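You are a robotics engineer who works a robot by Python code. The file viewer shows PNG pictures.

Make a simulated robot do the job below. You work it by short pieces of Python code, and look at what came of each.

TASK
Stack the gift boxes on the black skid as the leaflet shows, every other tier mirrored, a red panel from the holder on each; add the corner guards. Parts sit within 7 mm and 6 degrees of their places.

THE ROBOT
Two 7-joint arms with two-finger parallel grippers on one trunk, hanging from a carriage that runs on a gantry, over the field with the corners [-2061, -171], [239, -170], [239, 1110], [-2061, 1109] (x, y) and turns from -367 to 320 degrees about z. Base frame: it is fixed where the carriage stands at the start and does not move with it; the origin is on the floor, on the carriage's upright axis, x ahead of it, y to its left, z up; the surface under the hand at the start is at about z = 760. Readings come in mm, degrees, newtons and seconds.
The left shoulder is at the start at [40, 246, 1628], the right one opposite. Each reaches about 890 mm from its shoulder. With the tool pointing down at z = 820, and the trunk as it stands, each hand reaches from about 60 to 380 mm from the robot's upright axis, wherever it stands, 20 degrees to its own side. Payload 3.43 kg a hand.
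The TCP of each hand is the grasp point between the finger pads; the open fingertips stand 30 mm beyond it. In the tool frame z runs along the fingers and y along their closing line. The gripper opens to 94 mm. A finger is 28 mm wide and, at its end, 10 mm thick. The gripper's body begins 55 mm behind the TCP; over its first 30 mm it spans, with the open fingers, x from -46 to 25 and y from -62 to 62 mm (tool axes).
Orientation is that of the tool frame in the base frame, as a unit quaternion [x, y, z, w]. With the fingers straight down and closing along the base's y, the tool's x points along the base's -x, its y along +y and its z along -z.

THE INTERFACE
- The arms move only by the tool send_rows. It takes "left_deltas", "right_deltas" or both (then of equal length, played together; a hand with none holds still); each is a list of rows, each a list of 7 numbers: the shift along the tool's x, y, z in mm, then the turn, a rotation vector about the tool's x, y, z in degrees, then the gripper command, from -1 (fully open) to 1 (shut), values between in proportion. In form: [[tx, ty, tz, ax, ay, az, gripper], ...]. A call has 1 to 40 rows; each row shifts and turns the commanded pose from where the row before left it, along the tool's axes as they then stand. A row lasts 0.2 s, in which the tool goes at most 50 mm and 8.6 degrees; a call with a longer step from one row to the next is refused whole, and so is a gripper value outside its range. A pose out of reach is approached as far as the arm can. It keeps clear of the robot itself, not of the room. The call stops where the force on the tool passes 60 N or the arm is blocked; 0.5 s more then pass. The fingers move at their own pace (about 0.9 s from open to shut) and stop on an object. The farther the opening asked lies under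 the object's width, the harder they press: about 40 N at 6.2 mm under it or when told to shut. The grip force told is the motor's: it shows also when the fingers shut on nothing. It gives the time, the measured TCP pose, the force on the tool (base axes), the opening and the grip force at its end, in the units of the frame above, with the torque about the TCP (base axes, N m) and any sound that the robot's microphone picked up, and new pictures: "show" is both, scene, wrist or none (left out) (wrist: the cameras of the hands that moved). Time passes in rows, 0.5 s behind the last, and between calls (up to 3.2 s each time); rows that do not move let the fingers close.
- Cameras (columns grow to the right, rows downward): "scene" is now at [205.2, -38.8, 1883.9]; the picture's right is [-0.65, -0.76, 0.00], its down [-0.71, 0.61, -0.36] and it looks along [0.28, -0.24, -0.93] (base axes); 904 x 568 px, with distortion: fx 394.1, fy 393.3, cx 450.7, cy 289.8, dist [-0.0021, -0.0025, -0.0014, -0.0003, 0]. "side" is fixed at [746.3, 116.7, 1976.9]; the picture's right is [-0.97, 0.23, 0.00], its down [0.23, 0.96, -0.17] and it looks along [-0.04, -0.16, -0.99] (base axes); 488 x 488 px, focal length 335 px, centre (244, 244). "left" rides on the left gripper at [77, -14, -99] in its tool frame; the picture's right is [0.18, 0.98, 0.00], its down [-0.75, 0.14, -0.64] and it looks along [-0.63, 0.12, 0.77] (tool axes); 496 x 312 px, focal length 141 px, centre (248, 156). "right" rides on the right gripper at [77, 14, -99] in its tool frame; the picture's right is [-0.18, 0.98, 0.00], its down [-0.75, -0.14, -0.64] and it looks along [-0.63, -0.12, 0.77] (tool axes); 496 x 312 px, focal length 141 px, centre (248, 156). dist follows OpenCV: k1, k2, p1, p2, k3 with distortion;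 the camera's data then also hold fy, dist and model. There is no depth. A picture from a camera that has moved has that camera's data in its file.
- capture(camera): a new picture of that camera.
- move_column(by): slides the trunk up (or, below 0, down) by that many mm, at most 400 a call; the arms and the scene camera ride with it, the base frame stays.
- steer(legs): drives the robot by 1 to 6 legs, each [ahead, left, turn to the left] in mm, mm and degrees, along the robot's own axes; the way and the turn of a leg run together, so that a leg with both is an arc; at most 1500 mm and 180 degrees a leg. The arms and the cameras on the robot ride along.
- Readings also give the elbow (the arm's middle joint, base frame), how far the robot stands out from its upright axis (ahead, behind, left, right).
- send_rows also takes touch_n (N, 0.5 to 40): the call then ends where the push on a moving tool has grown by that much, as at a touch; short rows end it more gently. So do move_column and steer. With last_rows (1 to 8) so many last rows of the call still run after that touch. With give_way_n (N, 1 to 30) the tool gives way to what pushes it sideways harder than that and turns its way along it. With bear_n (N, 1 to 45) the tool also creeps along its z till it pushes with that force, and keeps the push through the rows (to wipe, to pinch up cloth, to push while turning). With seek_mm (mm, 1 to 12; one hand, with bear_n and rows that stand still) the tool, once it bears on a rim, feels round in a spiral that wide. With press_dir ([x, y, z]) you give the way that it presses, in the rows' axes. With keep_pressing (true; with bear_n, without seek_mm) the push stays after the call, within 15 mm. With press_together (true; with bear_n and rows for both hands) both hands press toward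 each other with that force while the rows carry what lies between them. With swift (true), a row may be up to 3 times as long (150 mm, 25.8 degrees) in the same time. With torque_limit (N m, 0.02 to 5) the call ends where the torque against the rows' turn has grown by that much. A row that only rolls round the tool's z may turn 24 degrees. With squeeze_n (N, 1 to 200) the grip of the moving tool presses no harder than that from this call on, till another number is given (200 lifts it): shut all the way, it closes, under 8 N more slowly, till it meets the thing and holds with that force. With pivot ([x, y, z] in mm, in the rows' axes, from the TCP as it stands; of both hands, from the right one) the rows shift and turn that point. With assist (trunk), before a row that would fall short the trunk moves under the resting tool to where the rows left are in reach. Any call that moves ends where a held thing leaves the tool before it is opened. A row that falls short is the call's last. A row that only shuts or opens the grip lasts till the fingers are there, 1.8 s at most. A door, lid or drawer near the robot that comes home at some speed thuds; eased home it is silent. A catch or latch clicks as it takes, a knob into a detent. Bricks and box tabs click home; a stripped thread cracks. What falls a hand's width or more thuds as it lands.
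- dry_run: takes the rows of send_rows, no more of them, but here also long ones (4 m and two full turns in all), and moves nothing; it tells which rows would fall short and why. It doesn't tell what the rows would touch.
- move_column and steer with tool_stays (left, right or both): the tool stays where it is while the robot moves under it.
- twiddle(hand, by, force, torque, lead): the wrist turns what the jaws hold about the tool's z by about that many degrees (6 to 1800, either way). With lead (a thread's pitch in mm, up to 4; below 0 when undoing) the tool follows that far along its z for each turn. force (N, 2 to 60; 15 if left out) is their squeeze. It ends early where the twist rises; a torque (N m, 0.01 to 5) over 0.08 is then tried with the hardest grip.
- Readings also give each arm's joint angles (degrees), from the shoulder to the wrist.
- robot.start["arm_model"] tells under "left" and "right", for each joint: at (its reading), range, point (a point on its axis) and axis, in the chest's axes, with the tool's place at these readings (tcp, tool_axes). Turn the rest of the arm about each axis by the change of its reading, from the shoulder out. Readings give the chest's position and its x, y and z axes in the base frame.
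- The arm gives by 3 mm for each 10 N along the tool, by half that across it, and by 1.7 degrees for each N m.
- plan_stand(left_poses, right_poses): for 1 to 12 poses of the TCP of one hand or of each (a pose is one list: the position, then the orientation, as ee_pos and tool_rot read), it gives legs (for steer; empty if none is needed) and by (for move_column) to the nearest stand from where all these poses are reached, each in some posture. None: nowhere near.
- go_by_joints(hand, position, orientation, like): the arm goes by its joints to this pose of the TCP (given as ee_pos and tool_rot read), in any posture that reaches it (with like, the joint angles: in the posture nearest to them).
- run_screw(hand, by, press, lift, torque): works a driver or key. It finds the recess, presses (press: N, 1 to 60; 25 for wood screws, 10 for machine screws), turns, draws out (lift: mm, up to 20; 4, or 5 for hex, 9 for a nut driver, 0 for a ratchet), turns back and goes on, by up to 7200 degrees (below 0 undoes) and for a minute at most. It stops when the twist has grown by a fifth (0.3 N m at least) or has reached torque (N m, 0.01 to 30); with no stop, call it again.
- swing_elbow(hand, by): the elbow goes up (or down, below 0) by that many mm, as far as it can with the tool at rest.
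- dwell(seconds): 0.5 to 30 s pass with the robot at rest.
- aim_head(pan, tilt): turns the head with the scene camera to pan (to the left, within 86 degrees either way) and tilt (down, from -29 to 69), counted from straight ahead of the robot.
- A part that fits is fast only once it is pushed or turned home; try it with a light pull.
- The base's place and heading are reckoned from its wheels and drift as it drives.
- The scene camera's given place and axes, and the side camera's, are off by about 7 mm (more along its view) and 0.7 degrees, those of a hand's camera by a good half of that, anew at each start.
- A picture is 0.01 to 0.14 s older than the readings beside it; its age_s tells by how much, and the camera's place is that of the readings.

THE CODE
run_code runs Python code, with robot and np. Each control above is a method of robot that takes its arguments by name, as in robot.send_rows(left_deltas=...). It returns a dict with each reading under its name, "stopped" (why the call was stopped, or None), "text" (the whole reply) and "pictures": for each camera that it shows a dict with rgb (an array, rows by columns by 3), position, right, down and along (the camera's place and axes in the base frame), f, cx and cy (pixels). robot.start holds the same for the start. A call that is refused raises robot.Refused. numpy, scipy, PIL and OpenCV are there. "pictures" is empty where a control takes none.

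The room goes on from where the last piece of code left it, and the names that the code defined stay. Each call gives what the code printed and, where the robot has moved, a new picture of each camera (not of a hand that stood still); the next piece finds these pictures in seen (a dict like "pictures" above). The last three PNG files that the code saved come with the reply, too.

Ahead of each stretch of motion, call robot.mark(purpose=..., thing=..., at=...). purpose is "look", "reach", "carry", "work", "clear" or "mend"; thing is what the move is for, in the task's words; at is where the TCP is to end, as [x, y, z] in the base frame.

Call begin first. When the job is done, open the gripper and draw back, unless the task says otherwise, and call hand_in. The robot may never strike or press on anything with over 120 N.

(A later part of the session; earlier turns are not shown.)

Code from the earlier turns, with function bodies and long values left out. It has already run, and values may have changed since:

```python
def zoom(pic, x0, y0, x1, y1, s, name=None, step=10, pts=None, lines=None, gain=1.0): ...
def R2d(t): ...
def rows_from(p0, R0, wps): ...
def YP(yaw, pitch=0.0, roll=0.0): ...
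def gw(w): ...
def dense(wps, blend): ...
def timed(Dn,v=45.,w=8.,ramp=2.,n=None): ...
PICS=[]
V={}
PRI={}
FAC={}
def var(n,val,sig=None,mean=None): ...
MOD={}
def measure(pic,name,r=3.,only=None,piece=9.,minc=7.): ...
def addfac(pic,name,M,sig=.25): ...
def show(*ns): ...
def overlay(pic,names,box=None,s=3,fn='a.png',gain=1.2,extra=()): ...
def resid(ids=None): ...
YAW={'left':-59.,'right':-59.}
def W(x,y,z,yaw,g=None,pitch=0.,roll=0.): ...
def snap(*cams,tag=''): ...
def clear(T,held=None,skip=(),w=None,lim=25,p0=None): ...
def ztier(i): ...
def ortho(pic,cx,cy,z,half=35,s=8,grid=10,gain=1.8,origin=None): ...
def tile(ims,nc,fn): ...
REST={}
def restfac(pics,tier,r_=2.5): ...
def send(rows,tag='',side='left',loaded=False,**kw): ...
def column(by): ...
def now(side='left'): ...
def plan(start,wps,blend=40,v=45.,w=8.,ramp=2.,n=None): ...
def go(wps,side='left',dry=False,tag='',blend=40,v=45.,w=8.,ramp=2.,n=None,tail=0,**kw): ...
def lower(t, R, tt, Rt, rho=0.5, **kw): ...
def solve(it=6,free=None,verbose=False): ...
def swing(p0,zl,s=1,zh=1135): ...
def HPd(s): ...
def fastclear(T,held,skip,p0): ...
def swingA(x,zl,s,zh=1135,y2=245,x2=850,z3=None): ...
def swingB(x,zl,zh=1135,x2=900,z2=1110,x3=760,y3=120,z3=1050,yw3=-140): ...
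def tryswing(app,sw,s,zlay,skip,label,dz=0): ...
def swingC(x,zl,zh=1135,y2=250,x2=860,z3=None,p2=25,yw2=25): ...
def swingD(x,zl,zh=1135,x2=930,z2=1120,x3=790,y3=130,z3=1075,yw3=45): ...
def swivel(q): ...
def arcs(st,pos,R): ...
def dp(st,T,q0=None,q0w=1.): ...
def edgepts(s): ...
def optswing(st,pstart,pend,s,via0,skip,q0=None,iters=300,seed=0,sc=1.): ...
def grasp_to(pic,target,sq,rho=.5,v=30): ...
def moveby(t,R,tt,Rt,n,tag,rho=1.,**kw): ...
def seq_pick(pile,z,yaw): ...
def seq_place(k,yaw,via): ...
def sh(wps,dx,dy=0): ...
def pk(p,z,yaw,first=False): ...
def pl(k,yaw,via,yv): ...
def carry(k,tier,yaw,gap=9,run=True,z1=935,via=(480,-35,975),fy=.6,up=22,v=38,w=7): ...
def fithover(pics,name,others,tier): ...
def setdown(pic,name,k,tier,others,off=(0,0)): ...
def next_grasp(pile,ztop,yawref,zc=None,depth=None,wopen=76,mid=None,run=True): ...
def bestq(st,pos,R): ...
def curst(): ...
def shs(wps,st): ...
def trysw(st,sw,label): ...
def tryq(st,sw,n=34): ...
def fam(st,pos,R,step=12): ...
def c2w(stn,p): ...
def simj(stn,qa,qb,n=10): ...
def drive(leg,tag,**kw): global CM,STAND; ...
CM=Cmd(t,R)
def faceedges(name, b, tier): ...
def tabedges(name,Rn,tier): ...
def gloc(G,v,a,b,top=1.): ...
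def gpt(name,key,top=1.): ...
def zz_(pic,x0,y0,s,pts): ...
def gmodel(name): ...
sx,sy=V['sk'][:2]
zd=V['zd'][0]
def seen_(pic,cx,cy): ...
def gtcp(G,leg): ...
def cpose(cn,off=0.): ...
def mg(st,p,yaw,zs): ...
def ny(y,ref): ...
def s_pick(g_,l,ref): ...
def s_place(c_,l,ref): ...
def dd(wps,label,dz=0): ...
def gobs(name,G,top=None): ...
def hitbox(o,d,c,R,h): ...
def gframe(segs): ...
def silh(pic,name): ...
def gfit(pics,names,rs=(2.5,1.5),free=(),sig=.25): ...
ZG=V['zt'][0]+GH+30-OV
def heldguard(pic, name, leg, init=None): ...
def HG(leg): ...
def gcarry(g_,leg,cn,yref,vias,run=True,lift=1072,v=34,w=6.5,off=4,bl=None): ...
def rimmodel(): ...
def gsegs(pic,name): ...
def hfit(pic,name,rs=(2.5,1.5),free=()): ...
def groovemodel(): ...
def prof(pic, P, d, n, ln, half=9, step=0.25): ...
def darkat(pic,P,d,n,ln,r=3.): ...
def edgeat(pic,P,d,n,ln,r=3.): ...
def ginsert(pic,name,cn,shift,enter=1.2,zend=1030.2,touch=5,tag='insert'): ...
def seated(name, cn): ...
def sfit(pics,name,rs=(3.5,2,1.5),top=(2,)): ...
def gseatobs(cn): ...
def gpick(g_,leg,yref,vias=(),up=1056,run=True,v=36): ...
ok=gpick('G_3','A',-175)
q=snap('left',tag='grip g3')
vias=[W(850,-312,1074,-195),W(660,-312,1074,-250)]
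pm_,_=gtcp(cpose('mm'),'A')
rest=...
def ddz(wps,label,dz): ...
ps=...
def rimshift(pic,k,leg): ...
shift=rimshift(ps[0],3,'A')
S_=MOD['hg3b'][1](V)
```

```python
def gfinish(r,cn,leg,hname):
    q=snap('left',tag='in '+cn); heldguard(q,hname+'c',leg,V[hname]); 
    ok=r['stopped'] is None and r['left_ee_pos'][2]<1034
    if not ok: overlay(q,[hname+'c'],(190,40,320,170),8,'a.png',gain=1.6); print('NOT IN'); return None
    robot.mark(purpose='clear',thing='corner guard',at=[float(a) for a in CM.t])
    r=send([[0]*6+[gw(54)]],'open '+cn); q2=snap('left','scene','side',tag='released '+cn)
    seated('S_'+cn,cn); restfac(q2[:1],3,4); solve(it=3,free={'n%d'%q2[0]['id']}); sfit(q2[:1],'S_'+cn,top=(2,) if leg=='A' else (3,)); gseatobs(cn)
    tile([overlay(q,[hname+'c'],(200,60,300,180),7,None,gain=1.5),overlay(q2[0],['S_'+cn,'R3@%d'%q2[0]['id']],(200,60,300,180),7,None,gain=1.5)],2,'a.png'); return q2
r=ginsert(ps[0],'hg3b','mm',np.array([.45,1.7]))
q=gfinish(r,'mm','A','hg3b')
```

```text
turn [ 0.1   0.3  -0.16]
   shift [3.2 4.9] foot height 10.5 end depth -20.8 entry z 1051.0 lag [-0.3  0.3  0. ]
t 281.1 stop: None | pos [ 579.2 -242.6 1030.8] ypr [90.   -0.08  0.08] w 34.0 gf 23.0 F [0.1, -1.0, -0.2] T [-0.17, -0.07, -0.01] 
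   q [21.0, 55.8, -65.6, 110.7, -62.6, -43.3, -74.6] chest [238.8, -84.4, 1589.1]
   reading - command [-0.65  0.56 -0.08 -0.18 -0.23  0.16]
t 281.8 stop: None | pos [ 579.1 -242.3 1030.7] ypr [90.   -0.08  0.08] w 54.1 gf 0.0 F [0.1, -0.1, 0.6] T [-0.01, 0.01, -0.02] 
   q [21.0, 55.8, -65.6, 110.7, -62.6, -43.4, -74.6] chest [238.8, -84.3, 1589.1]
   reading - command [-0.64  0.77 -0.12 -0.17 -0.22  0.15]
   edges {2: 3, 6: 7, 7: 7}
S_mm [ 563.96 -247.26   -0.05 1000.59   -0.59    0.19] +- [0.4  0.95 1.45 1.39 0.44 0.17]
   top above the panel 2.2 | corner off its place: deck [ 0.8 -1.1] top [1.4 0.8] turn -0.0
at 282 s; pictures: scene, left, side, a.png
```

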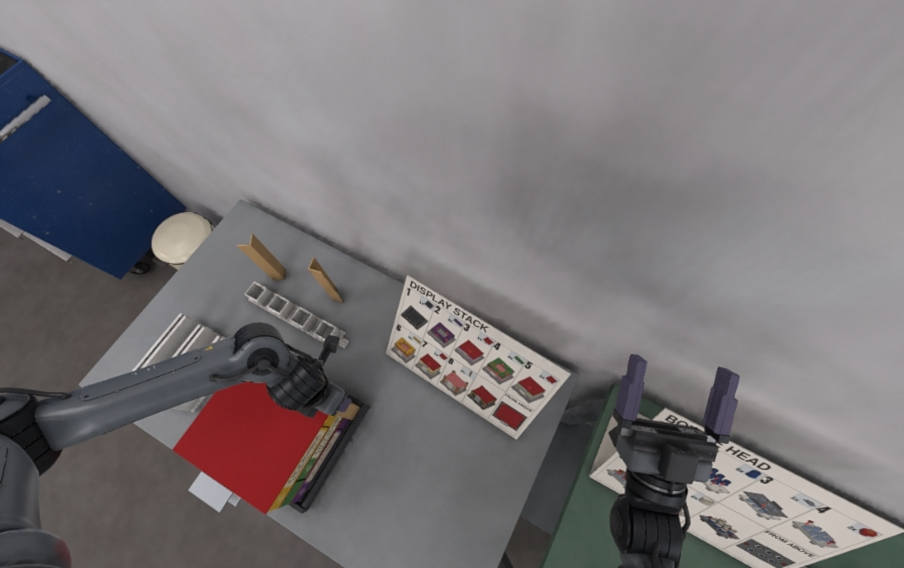

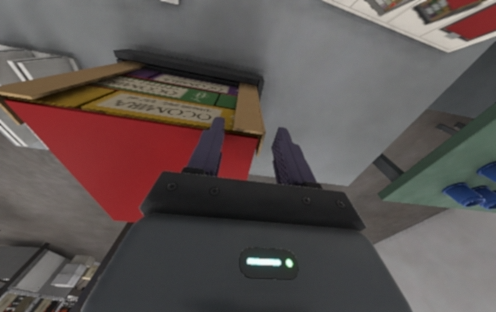

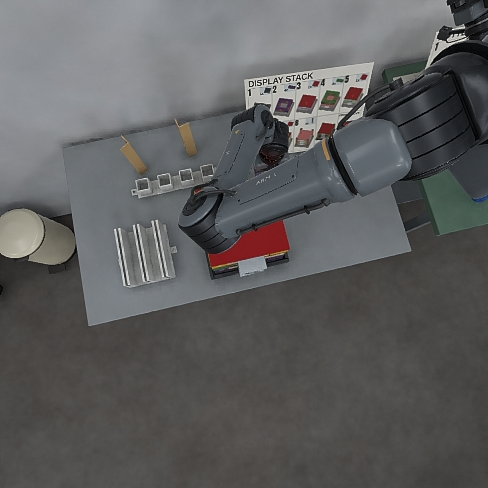

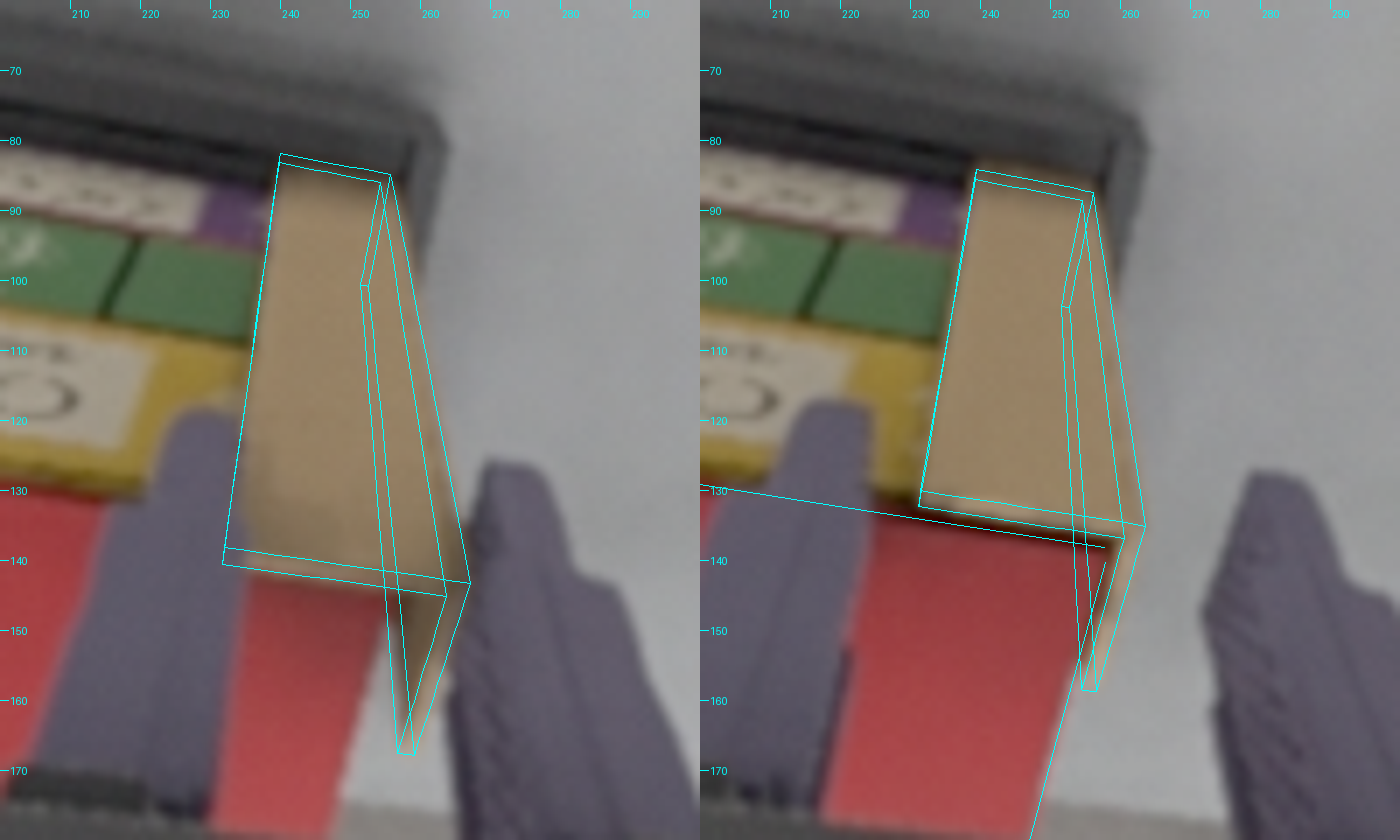

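```python
gp=[p_ for p_ in PICS[146:] if p_['cam']=='left' and p_['tag'] in('over g4','grip g4','hover g4','g4 released','grip g3')]
for r_ in (2.5,1.5):
    for p_ in gp:
        for n_ in ('G_1','G_2'):
            if n_=='G_1' and p_['tag']!='grip g3': continue
            if n_=='G_2' and p_['tag'] not in ('hover g4','g4 released'): continue
            addfac(p_,n_,measure(p_,n_,r=r_,only=silh(p_,n_),minc=12),sig=.35)
    solve(it=4,free={'G_1','G_2'})
show('G_1','G_2'); resid([p_['id'] for p_ in gp]); gobs('G_1',V['G_1']); gobs('G_2',V['G_2'])
tile([overlay(gp[2],['G_2'],(315,80,425,165),7,None),overlay(gp[4],['G_1'],(305,75,425,165),7,None)],2,'a.png')
gpick('G_2','B',-167,run=False)
```

```text
G_1 [ 982.45 -448.6   -59.04] +- [0.13 0.3  0.44]
G_2 [ 817.77 -464.53 -167.24] +- [0.3  0.31 0.66]
(146, 'G_4') 15 1.10; (146, 'G_3') 14 1.53; (149, 'hg4a') 8 0.62; (151, 'hg4b') 18 0.59; (151, 'R3@151') 26 0.55; (156, 'R3@156') 29 0.94; (156, 'S_pm') 17 0.55; (159, 'hg3a') 22 0.96; (151, 'G_2') 20 1.44; (156, 'G_2') 18 0.92; (159, 'G_1') 20 0.97; 
   clearance: [(9.6, 'hand', 'G_2a', (820, -481, 1007)), (9.7, 'hand', 'G_2b', (820, -481, 1007)), (12.1, 'hand', 'sheet3', (581, -243, 1040)), (14.0, 'hand', 'Smma', (581, -243, 1040)), (14.0, 'hand', 'Smmb', (581, -243, 1040)), (16.2, 'hand', 'B3_3', (581, -243, 1040))]
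19 every row is in reach [[802.0, -464.0, 1056.0, -175.0], [818.0, -480.0, 1045.0, -168.0], [820.0, -482.0, 1016.0, -167.0], [820.0, -482.0, 999.0, -167.0], [820.0, -482.0, 993.0, -167.0]]
at 282 s; pictures: scene, side, a.png
```

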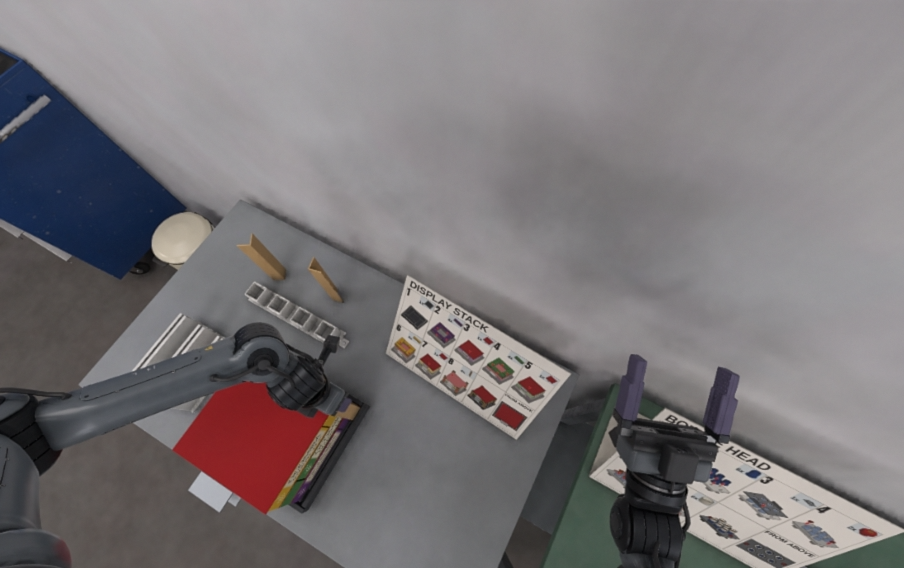

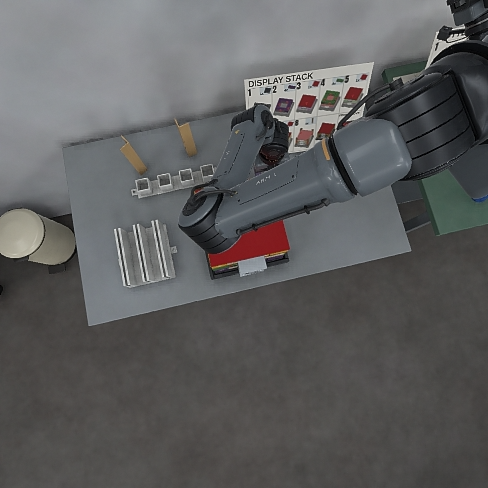

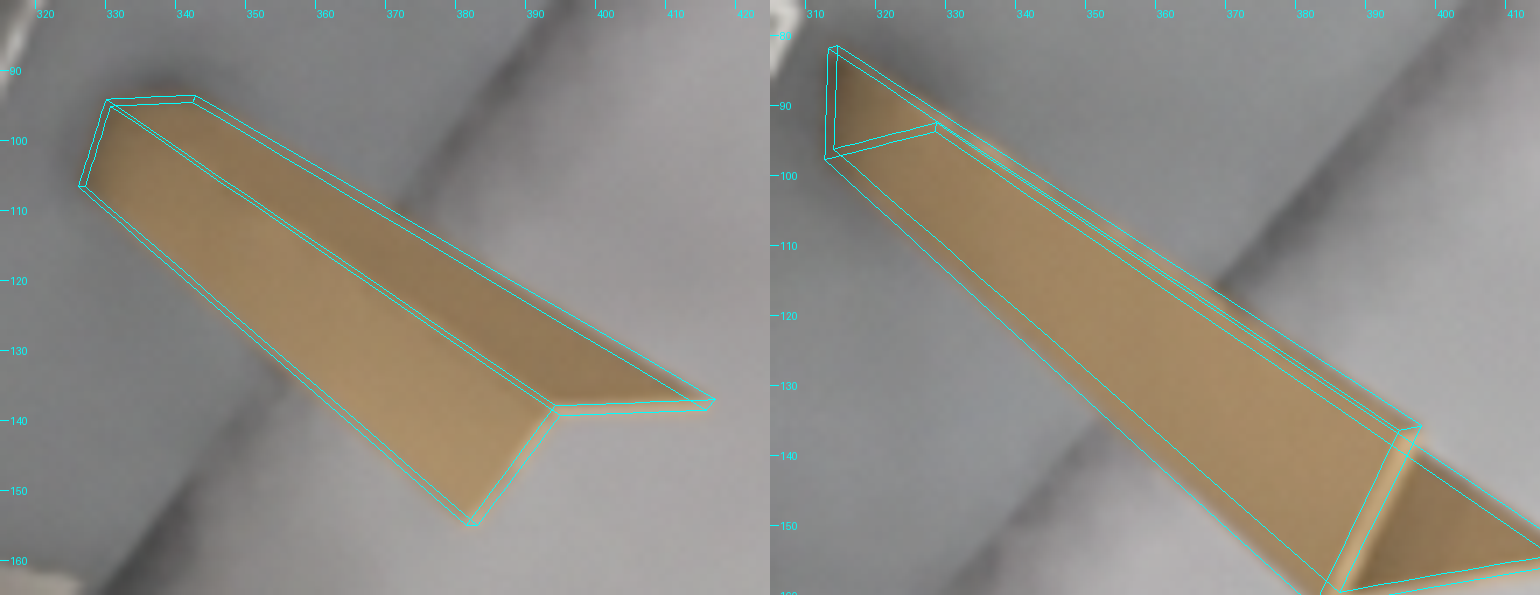

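```python
ok=gpick('G_2','B',-167,v=32); print(ok)
q=snap('left',tag='grip g2'); heldguard(q,'hg2a','B'); hfit(q,'hg2a'); show('hg2a'); overlay(q,['hg2a'],(200,50,310,190),6,'a.png')
vias=[W(880,-330,1076,-172),W(885,-120,1074,-178),W(872,25,1070,-180)]
gcarry('G_2','B','pp',-180,vias,run=False,lift=1076)
```

```text
clearance: [(9.6, 'hand', 'G_2a', (820, -481, 1006)), (9.7, 'hand', 'G_2b', (820, -481, 1006)), (11.3, 'hand', 'sheet3', (581, -242, 1039)), (13.6, 'hand', 'Smma', (581, -242, 1039)), (13.6, 'hand', 'Smmb', (581, -242, 1039)), (15.4, 'hand', 'B3_3', (581, -242, 1039))]
19 every row is in reach [[805.0, -466.0, 1056.0, -174.0], [820.0, -481.0, 1040.0, -168.0], [820.0, -482.0, 1014.0, -167.0], [820.0, -482.0, 998.0, -167.0], [820.0, -482.0, 993.0, -167.0]]
t 287.6 stop: None | pos [ 818.4 -482.3  992.1] ypr [-167.26   -0.      0.  ] w 34.1 gf 26.8 F [-0.8, 0.5, -0.5] T [-0.01, 0.02, 0.02] 
   q [49.9, 18.4, -14.3, 7.4, -36.7, -49.8, -72.2] chest [238.7, -84.3, 1589.4]
   reading - command [-0.86  0.27 -0.88 -0.   -0.   -0.05]
True
   edges {11: 6, 17: 2, 3: 4, 6: 5}
hg2a [  2.16 -16.84  12.78   0.2   -0.27  -0.18] +- [0.77 0.32 0.99 0.15 0.18 0.68]
   clearance: [(5.6, 'held', 'sheet3', (818, -7, 1061)), (5.8, 'held', 'sheet2', (818, -7, 1061)), (6.9, 'held', 'B2_0', (818, -7, 1061)), (7.4, 'held', 'B1_1', (818, -7, 1061)), (7.9, 'held', 'B3_1', (818, -7, 1061)), (8.2, 'held', 'sheet1', (818, -7, 1061)), (10.0, 'held', 'skid', (818, -7, 1061))]
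22 every row is in reach
at 288 s; pictures: scene, left, side, a.png
```

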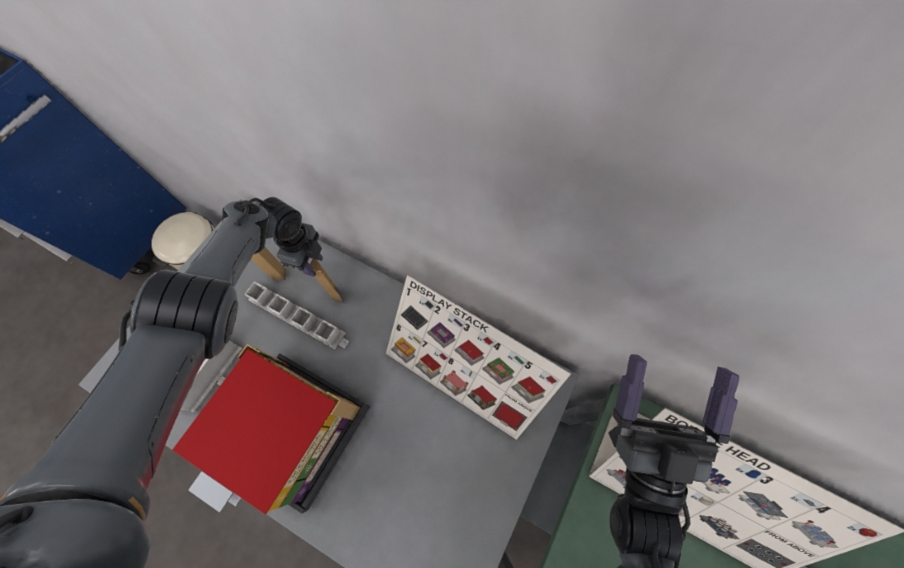

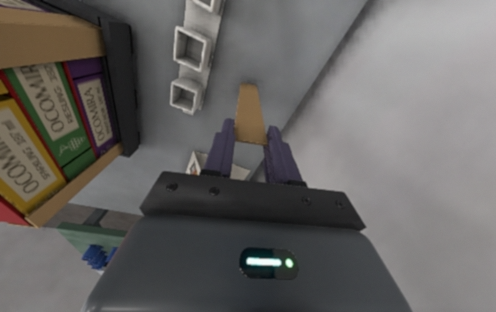

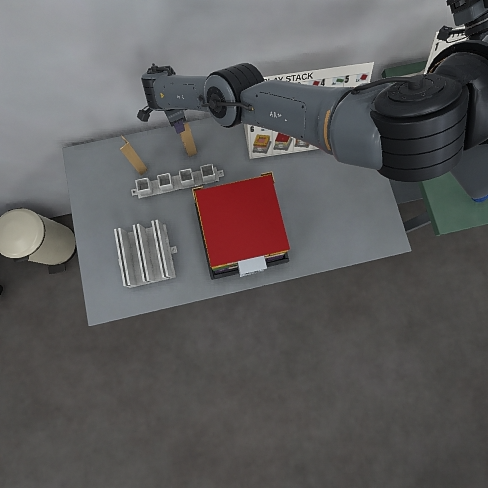

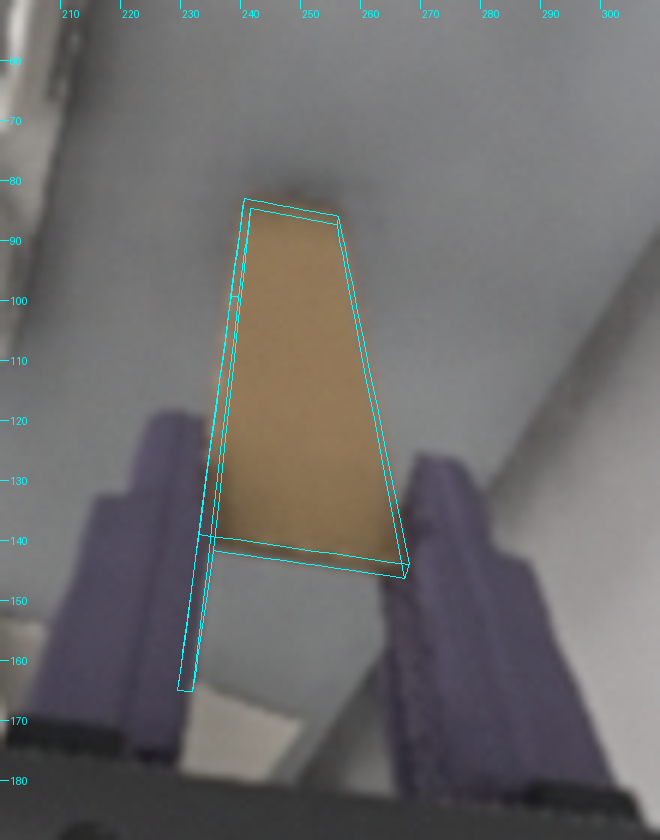

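```python
if gcarry('G_2','B','pp',-180,vias,lift=1076):
    ps=snap('left','scene','side',tag='hover g2')
    heldguard(ps[0],'hg2b','B',V['hg2a']); hfit(ps[0],'hg2b'); show('hg2b'); restfac(ps[:1],3,4); solve(it=3,free={'n%d'%ps[0]['id']}); resid([ps[0]['id']])
    overlay(ps[0],['hg2b','rim','R3@%d'%ps[0]['id']],(190,50,370,185),7,'a.png',gain=1.8); S_=MOD['hg2b'][1](V); print((S_[12:18,0]-[sx,sy,zd]).round(1))
    ortho(ps[0],sx+115,sy+110,zd,half=45,s=10,gain=2.4).save('b.png'); shift=rimshift(ps[0],0,'B'); print(shift)
```

```text
clearance: [(5.6, 'held', 'sheet3', (818, -7, 1061)), (5.8, 'held', 'sheet2', (818, -7, 1061)), (6.9, 'held', 'B2_0', (818, -7, 1061)), (7.4, 'held', 'B1_1', (818, -7, 1061)), (7.9, 'held', 'B3_1', (818, -7, 1061)), (8.2, 'held', 'sheet1', (818, -7, 1061)), (10.0, 'held', 'skid', (818, -7, 1061))]
22 every row is in reach
t 292.5 stop: None | pos [ 818.5   -7.  1063.1] ypr [179.77   0.     0.23] w 34.1 gf 26.0 F [-0.4, -0.8, -0.6] T [0.01, 0.02, -0.01] 
   q [-42.9, 102.4, -39.7, 104.9, -6.4, -5.9, -9.9] chest [239.9, -85.1, 1590.2]
   reading - command [ 1.72  1.26  1.48 -0.   -0.23 -0.24]
   edges {11: 7, 17: 2, 3: 4, 6: 5}
hg2b [  4.71 -17.84   9.13   0.02  -0.11   0.11] +- [0.07 0.25 0.2  0.14 0.09 0.18]
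(168, 'hg2b') 18 1.36; (168, 'R3@168') 16 0.72; 
[[136.9 129.9  15.4]
 [102.1 130.   15.3]
 [102.1 127.2  15.3]
 [134.1 127.1  15.4]
 [134.   95.1  15.4]
 [136.7  95.1  15.4]]
   groove [[1.6, 3.8], [1.6, 4.2], [-6.5, 4.2], [-5.6, 5.0]] top edge [[-1.4, 3.0], [2.1, 2.1], [2.2, 1.8], [2.6, 1.9]] | side edge [-0.  14.6] corner groove [nan  0.]
[-2.01 -0.01]
at 293 s; pictures: scene, left, side, a.png, b.png
```

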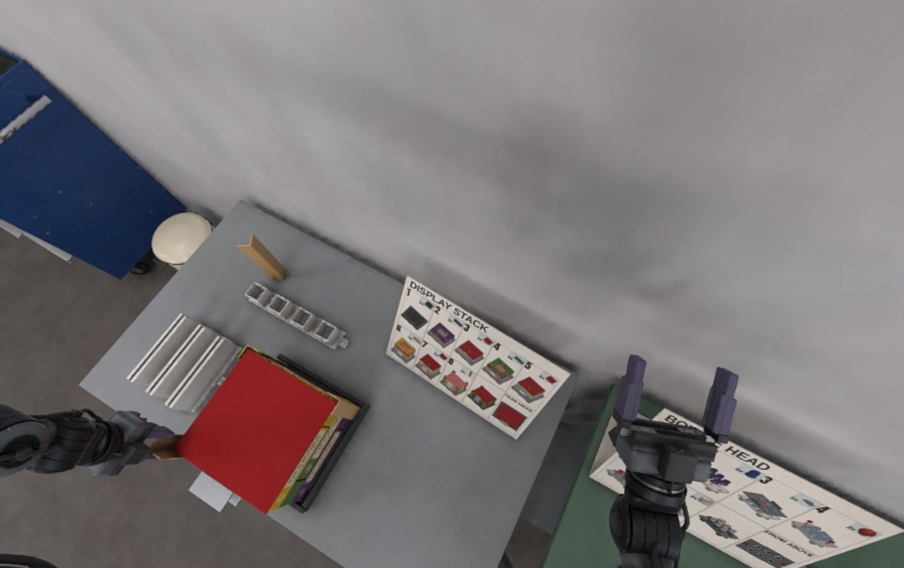

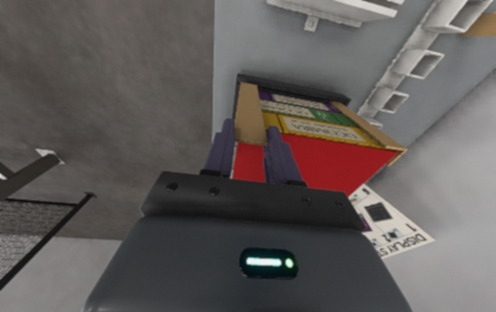

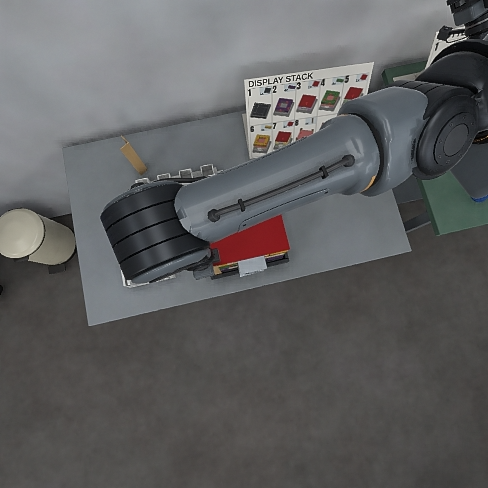

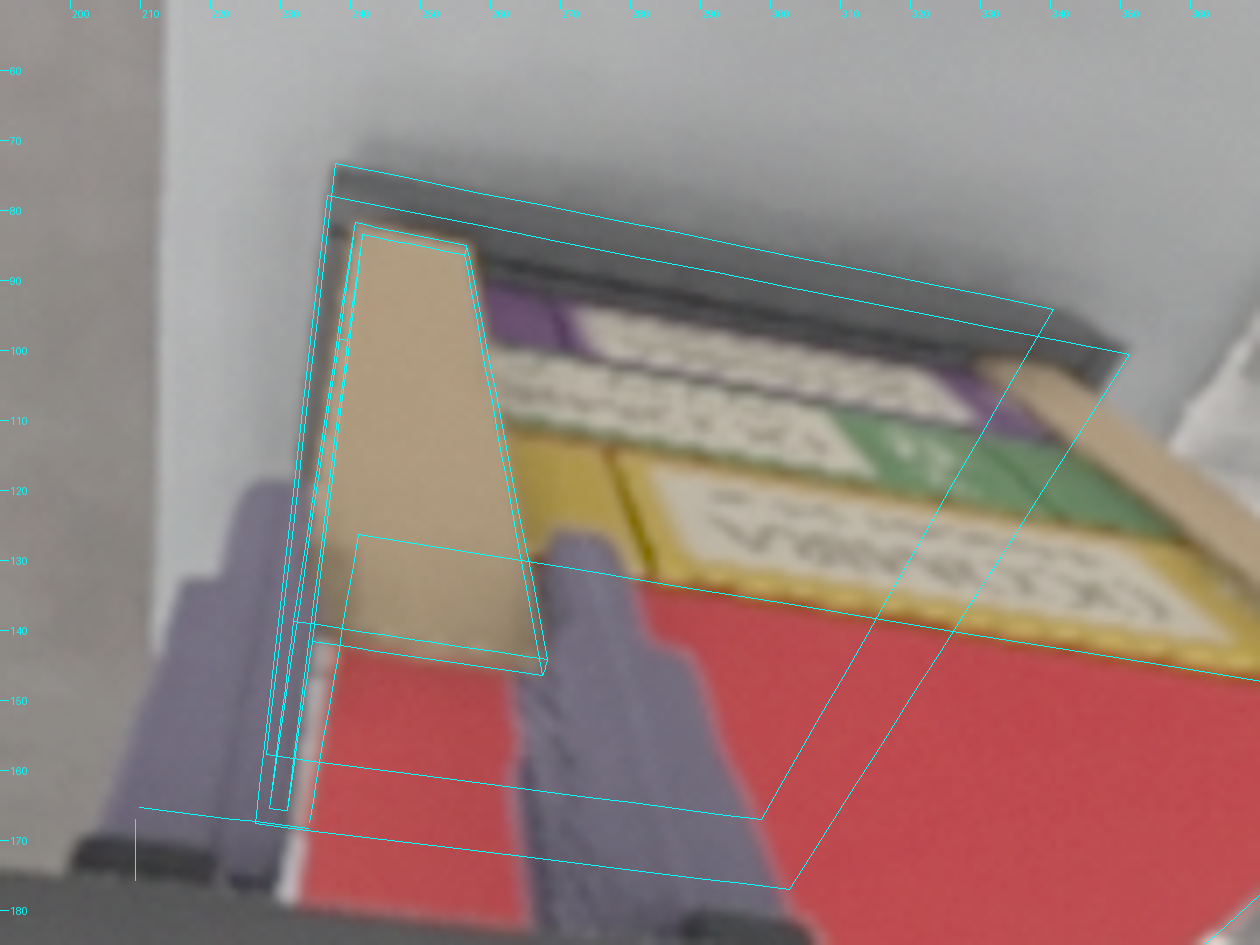

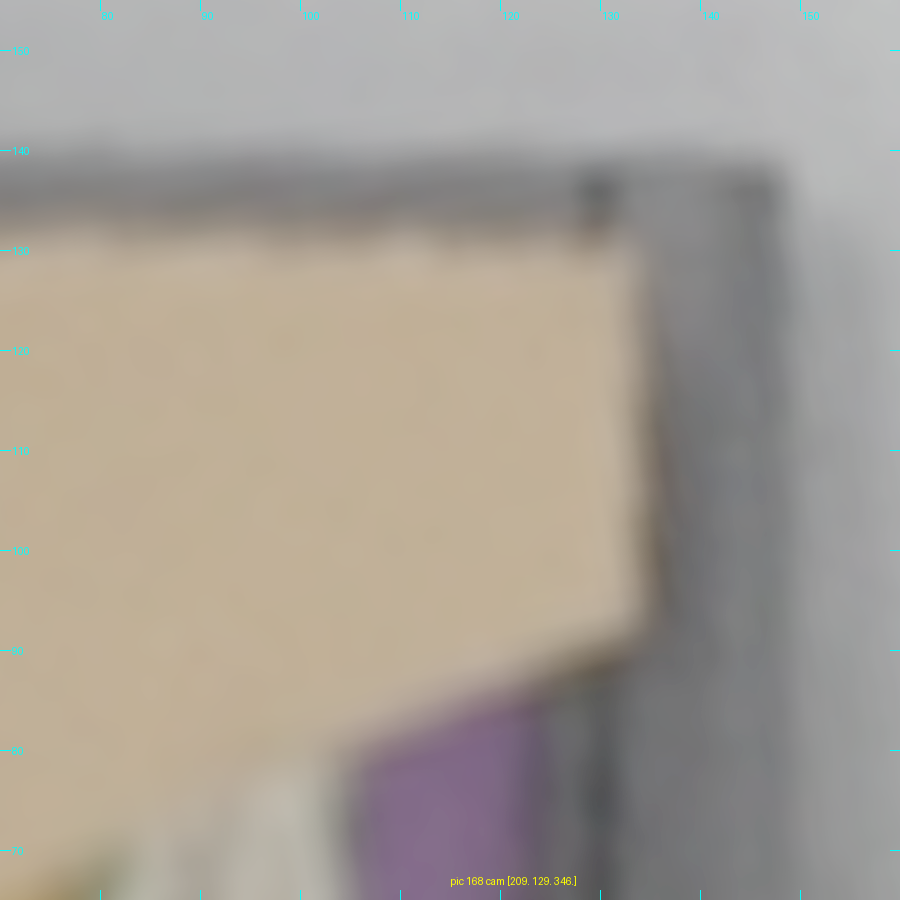

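```python
PRI['hg2b']=(np.array([2.2,-17.,13.,0,0,0]),np.array([1.5,.4,.25,.6,1.,.6])); V['hg2b']=V['hg2a'].copy(); hfit(ps[0],'hg2b'); show('hg2b'); resid([ps[0]['id']])
S_=MOD['hg2b'][1](V); print((S_[12:18,0]-[sx,sy,zd]).round(1)); print('foot edge',np.round(edgeat(ps[0],(S_[17,0]+S_[17,1])/2,(0,1,0),(1,0,0),22),2))
overlay(ps[0],['hg2b'],(215,65,285,175),9,'b.png',gain=1.5)
```

```text
edges {2: 1, 3: 4, 6: 6, 11: 5, 17: 2}
hg2b [  3.33 -17.37  12.23   0.17   0.11   0.12] +- [0.26 0.17 0.22 0.11 0.11 0.47]
(168, 'hg2b') 19 1.50; (168, 'R3@168') 16 0.72; 
[[136.3 130.   12.3]
 [101.5 130.2  12.1]
 [101.5 127.4  12.1]
 [133.6 127.2  12.3]
 [133.4  95.2  12.2]
 [136.2  95.2  12.2]]
foot edge [-0.15 16.33]
at 293 s; pictures: b.png
```

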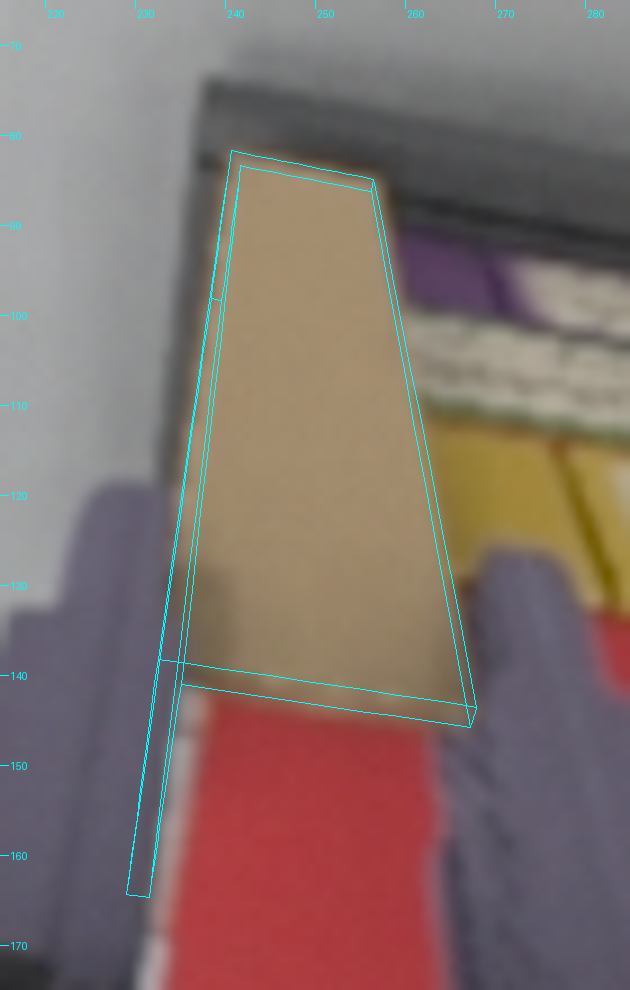

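```python
r=ginsert(ps[0],'hg2b','pp',np.array([1.4,0.]))
q=gfinish(r,'pp','B','hg2b')
```

```text
turn [-0.06  0.36  0.21]
   shift [-6.1 -2.5] foot height 12.3 end depth -19.7 entry z 1049.9 lag [ 1.2 -0.2  0. ]
t 295.4 stop: None | pos [ 812.9  -12.9 1030.8] ypr [-180.     -0.11   -0.23] w 34.1 gf 26.7 F [0.9, 0.7, 2.6] T [0.03, -0.2, 0.0] 
   q [-42.3, 93.2, -33.9, 100.4, -13.8, -7.5, -15.4] chest [240.2, -85.0, 1590.3]
   reading - command [ 1.97 -0.94  0.8  -0.07 -0.11 -0.2 ]
t 296.2 stop: None | pos [ 812.4  -12.5 1030.9] ypr [-180.     -0.11   -0.23] w 53.5 gf 0.1 F [0.8, 2.1, 5.5] T [-0.08, -0.01, 0.02] 
   q [-42.3, 93.3, -34.0, 100.5, -13.7, -7.6, -15.4] chest [240.2, -84.9, 1590.2]
   reading - command [ 1.16 -0.41  0.77 -0.07 -0.1  -0.18]
   edges {11: 7, 2: 2, 3: 3, 7: 7}
S_pp [ 817.      6.84  178.29 1000.3     0.08    0.37] +- [0.96 0.64 0.94 1.87 0.16 0.43]
   top above the panel 1.9 | corner off its place: deck [1.5 0.9] top [2.7 0.7] turn -1.7
at 296 s; pictures: scene, left, side, a.png
```

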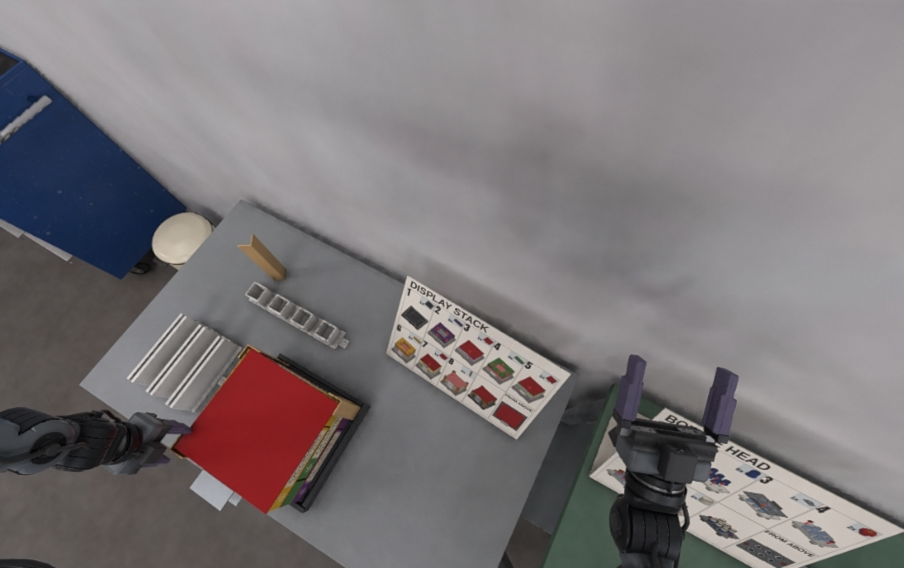

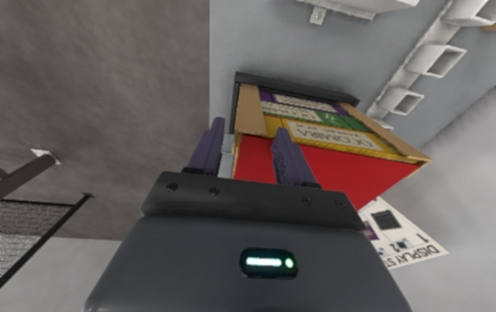

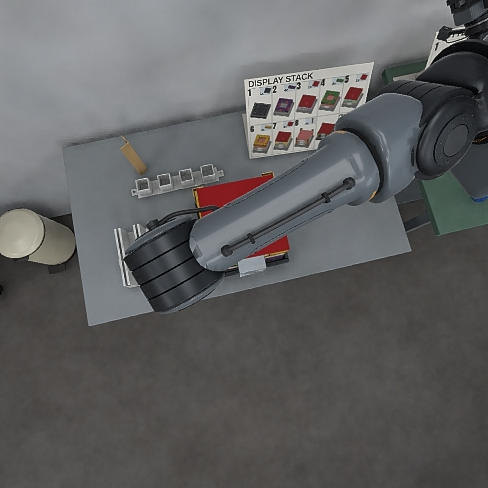

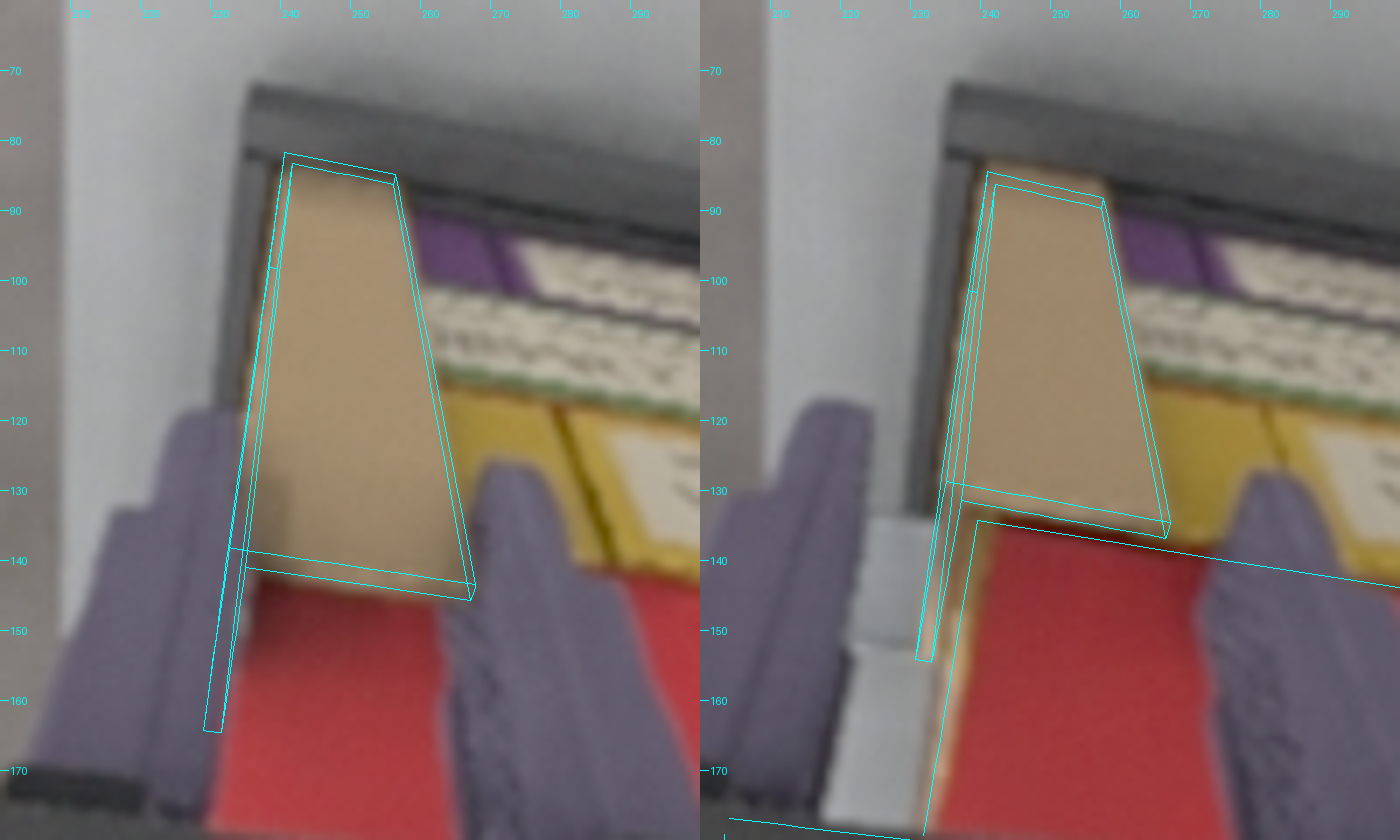

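```python
for k in [k for k in FAC if k[0]==q[0]['id']]: FAC.pop(k)
V['n%d'%q[0]['id']][:]=0
old3=V['R3'].copy(); var('R3b',old3,[10,10,5]); REST[3]='R3b'
for r_ in (8,4,2.5):
    restfac(q,3,r_); solve(it=4,free={'R3b'})
show('R3b'); print(old3); resid([p_['id'] for p_ in q])
pre=[p_ for p_ in PICS if p_['tag']=='in pp'][0]
tile([zoom(pre,200,60,440,200,4,gain=1.4),zoom(q[0],200,60,440,200,4,gain=1.4)],1,'a.png')
tile([overlay(ps[1],[],(160,335,380,525),4,None),overlay(q[1],['R3b@%d'%q[1]['id']],(160,335,380,525),4,None)],2,'b.png')
tile([overlay(PICS[-1] if False else [p_ for p_ in PICS if p_['cam']=='side' and p_['tag']=='hover g2'][0],[],(185,160,305,290),7,None),overlay(q[2],['R3b@%d'%q[2]['id']],(185,160,305,290),7,None)],2,'c.png')
```

```text
R3b [ 687.09 -119.22   -1.78] +- [0.15 0.12 0.07]
[ 688.66 -117.82   -0.3 ]
(172, 'R3b@172') 17 2.90; (173, 'R3b@173') 38 0.88;
at 296 s; pictures: a.png, b.png, c.png
```

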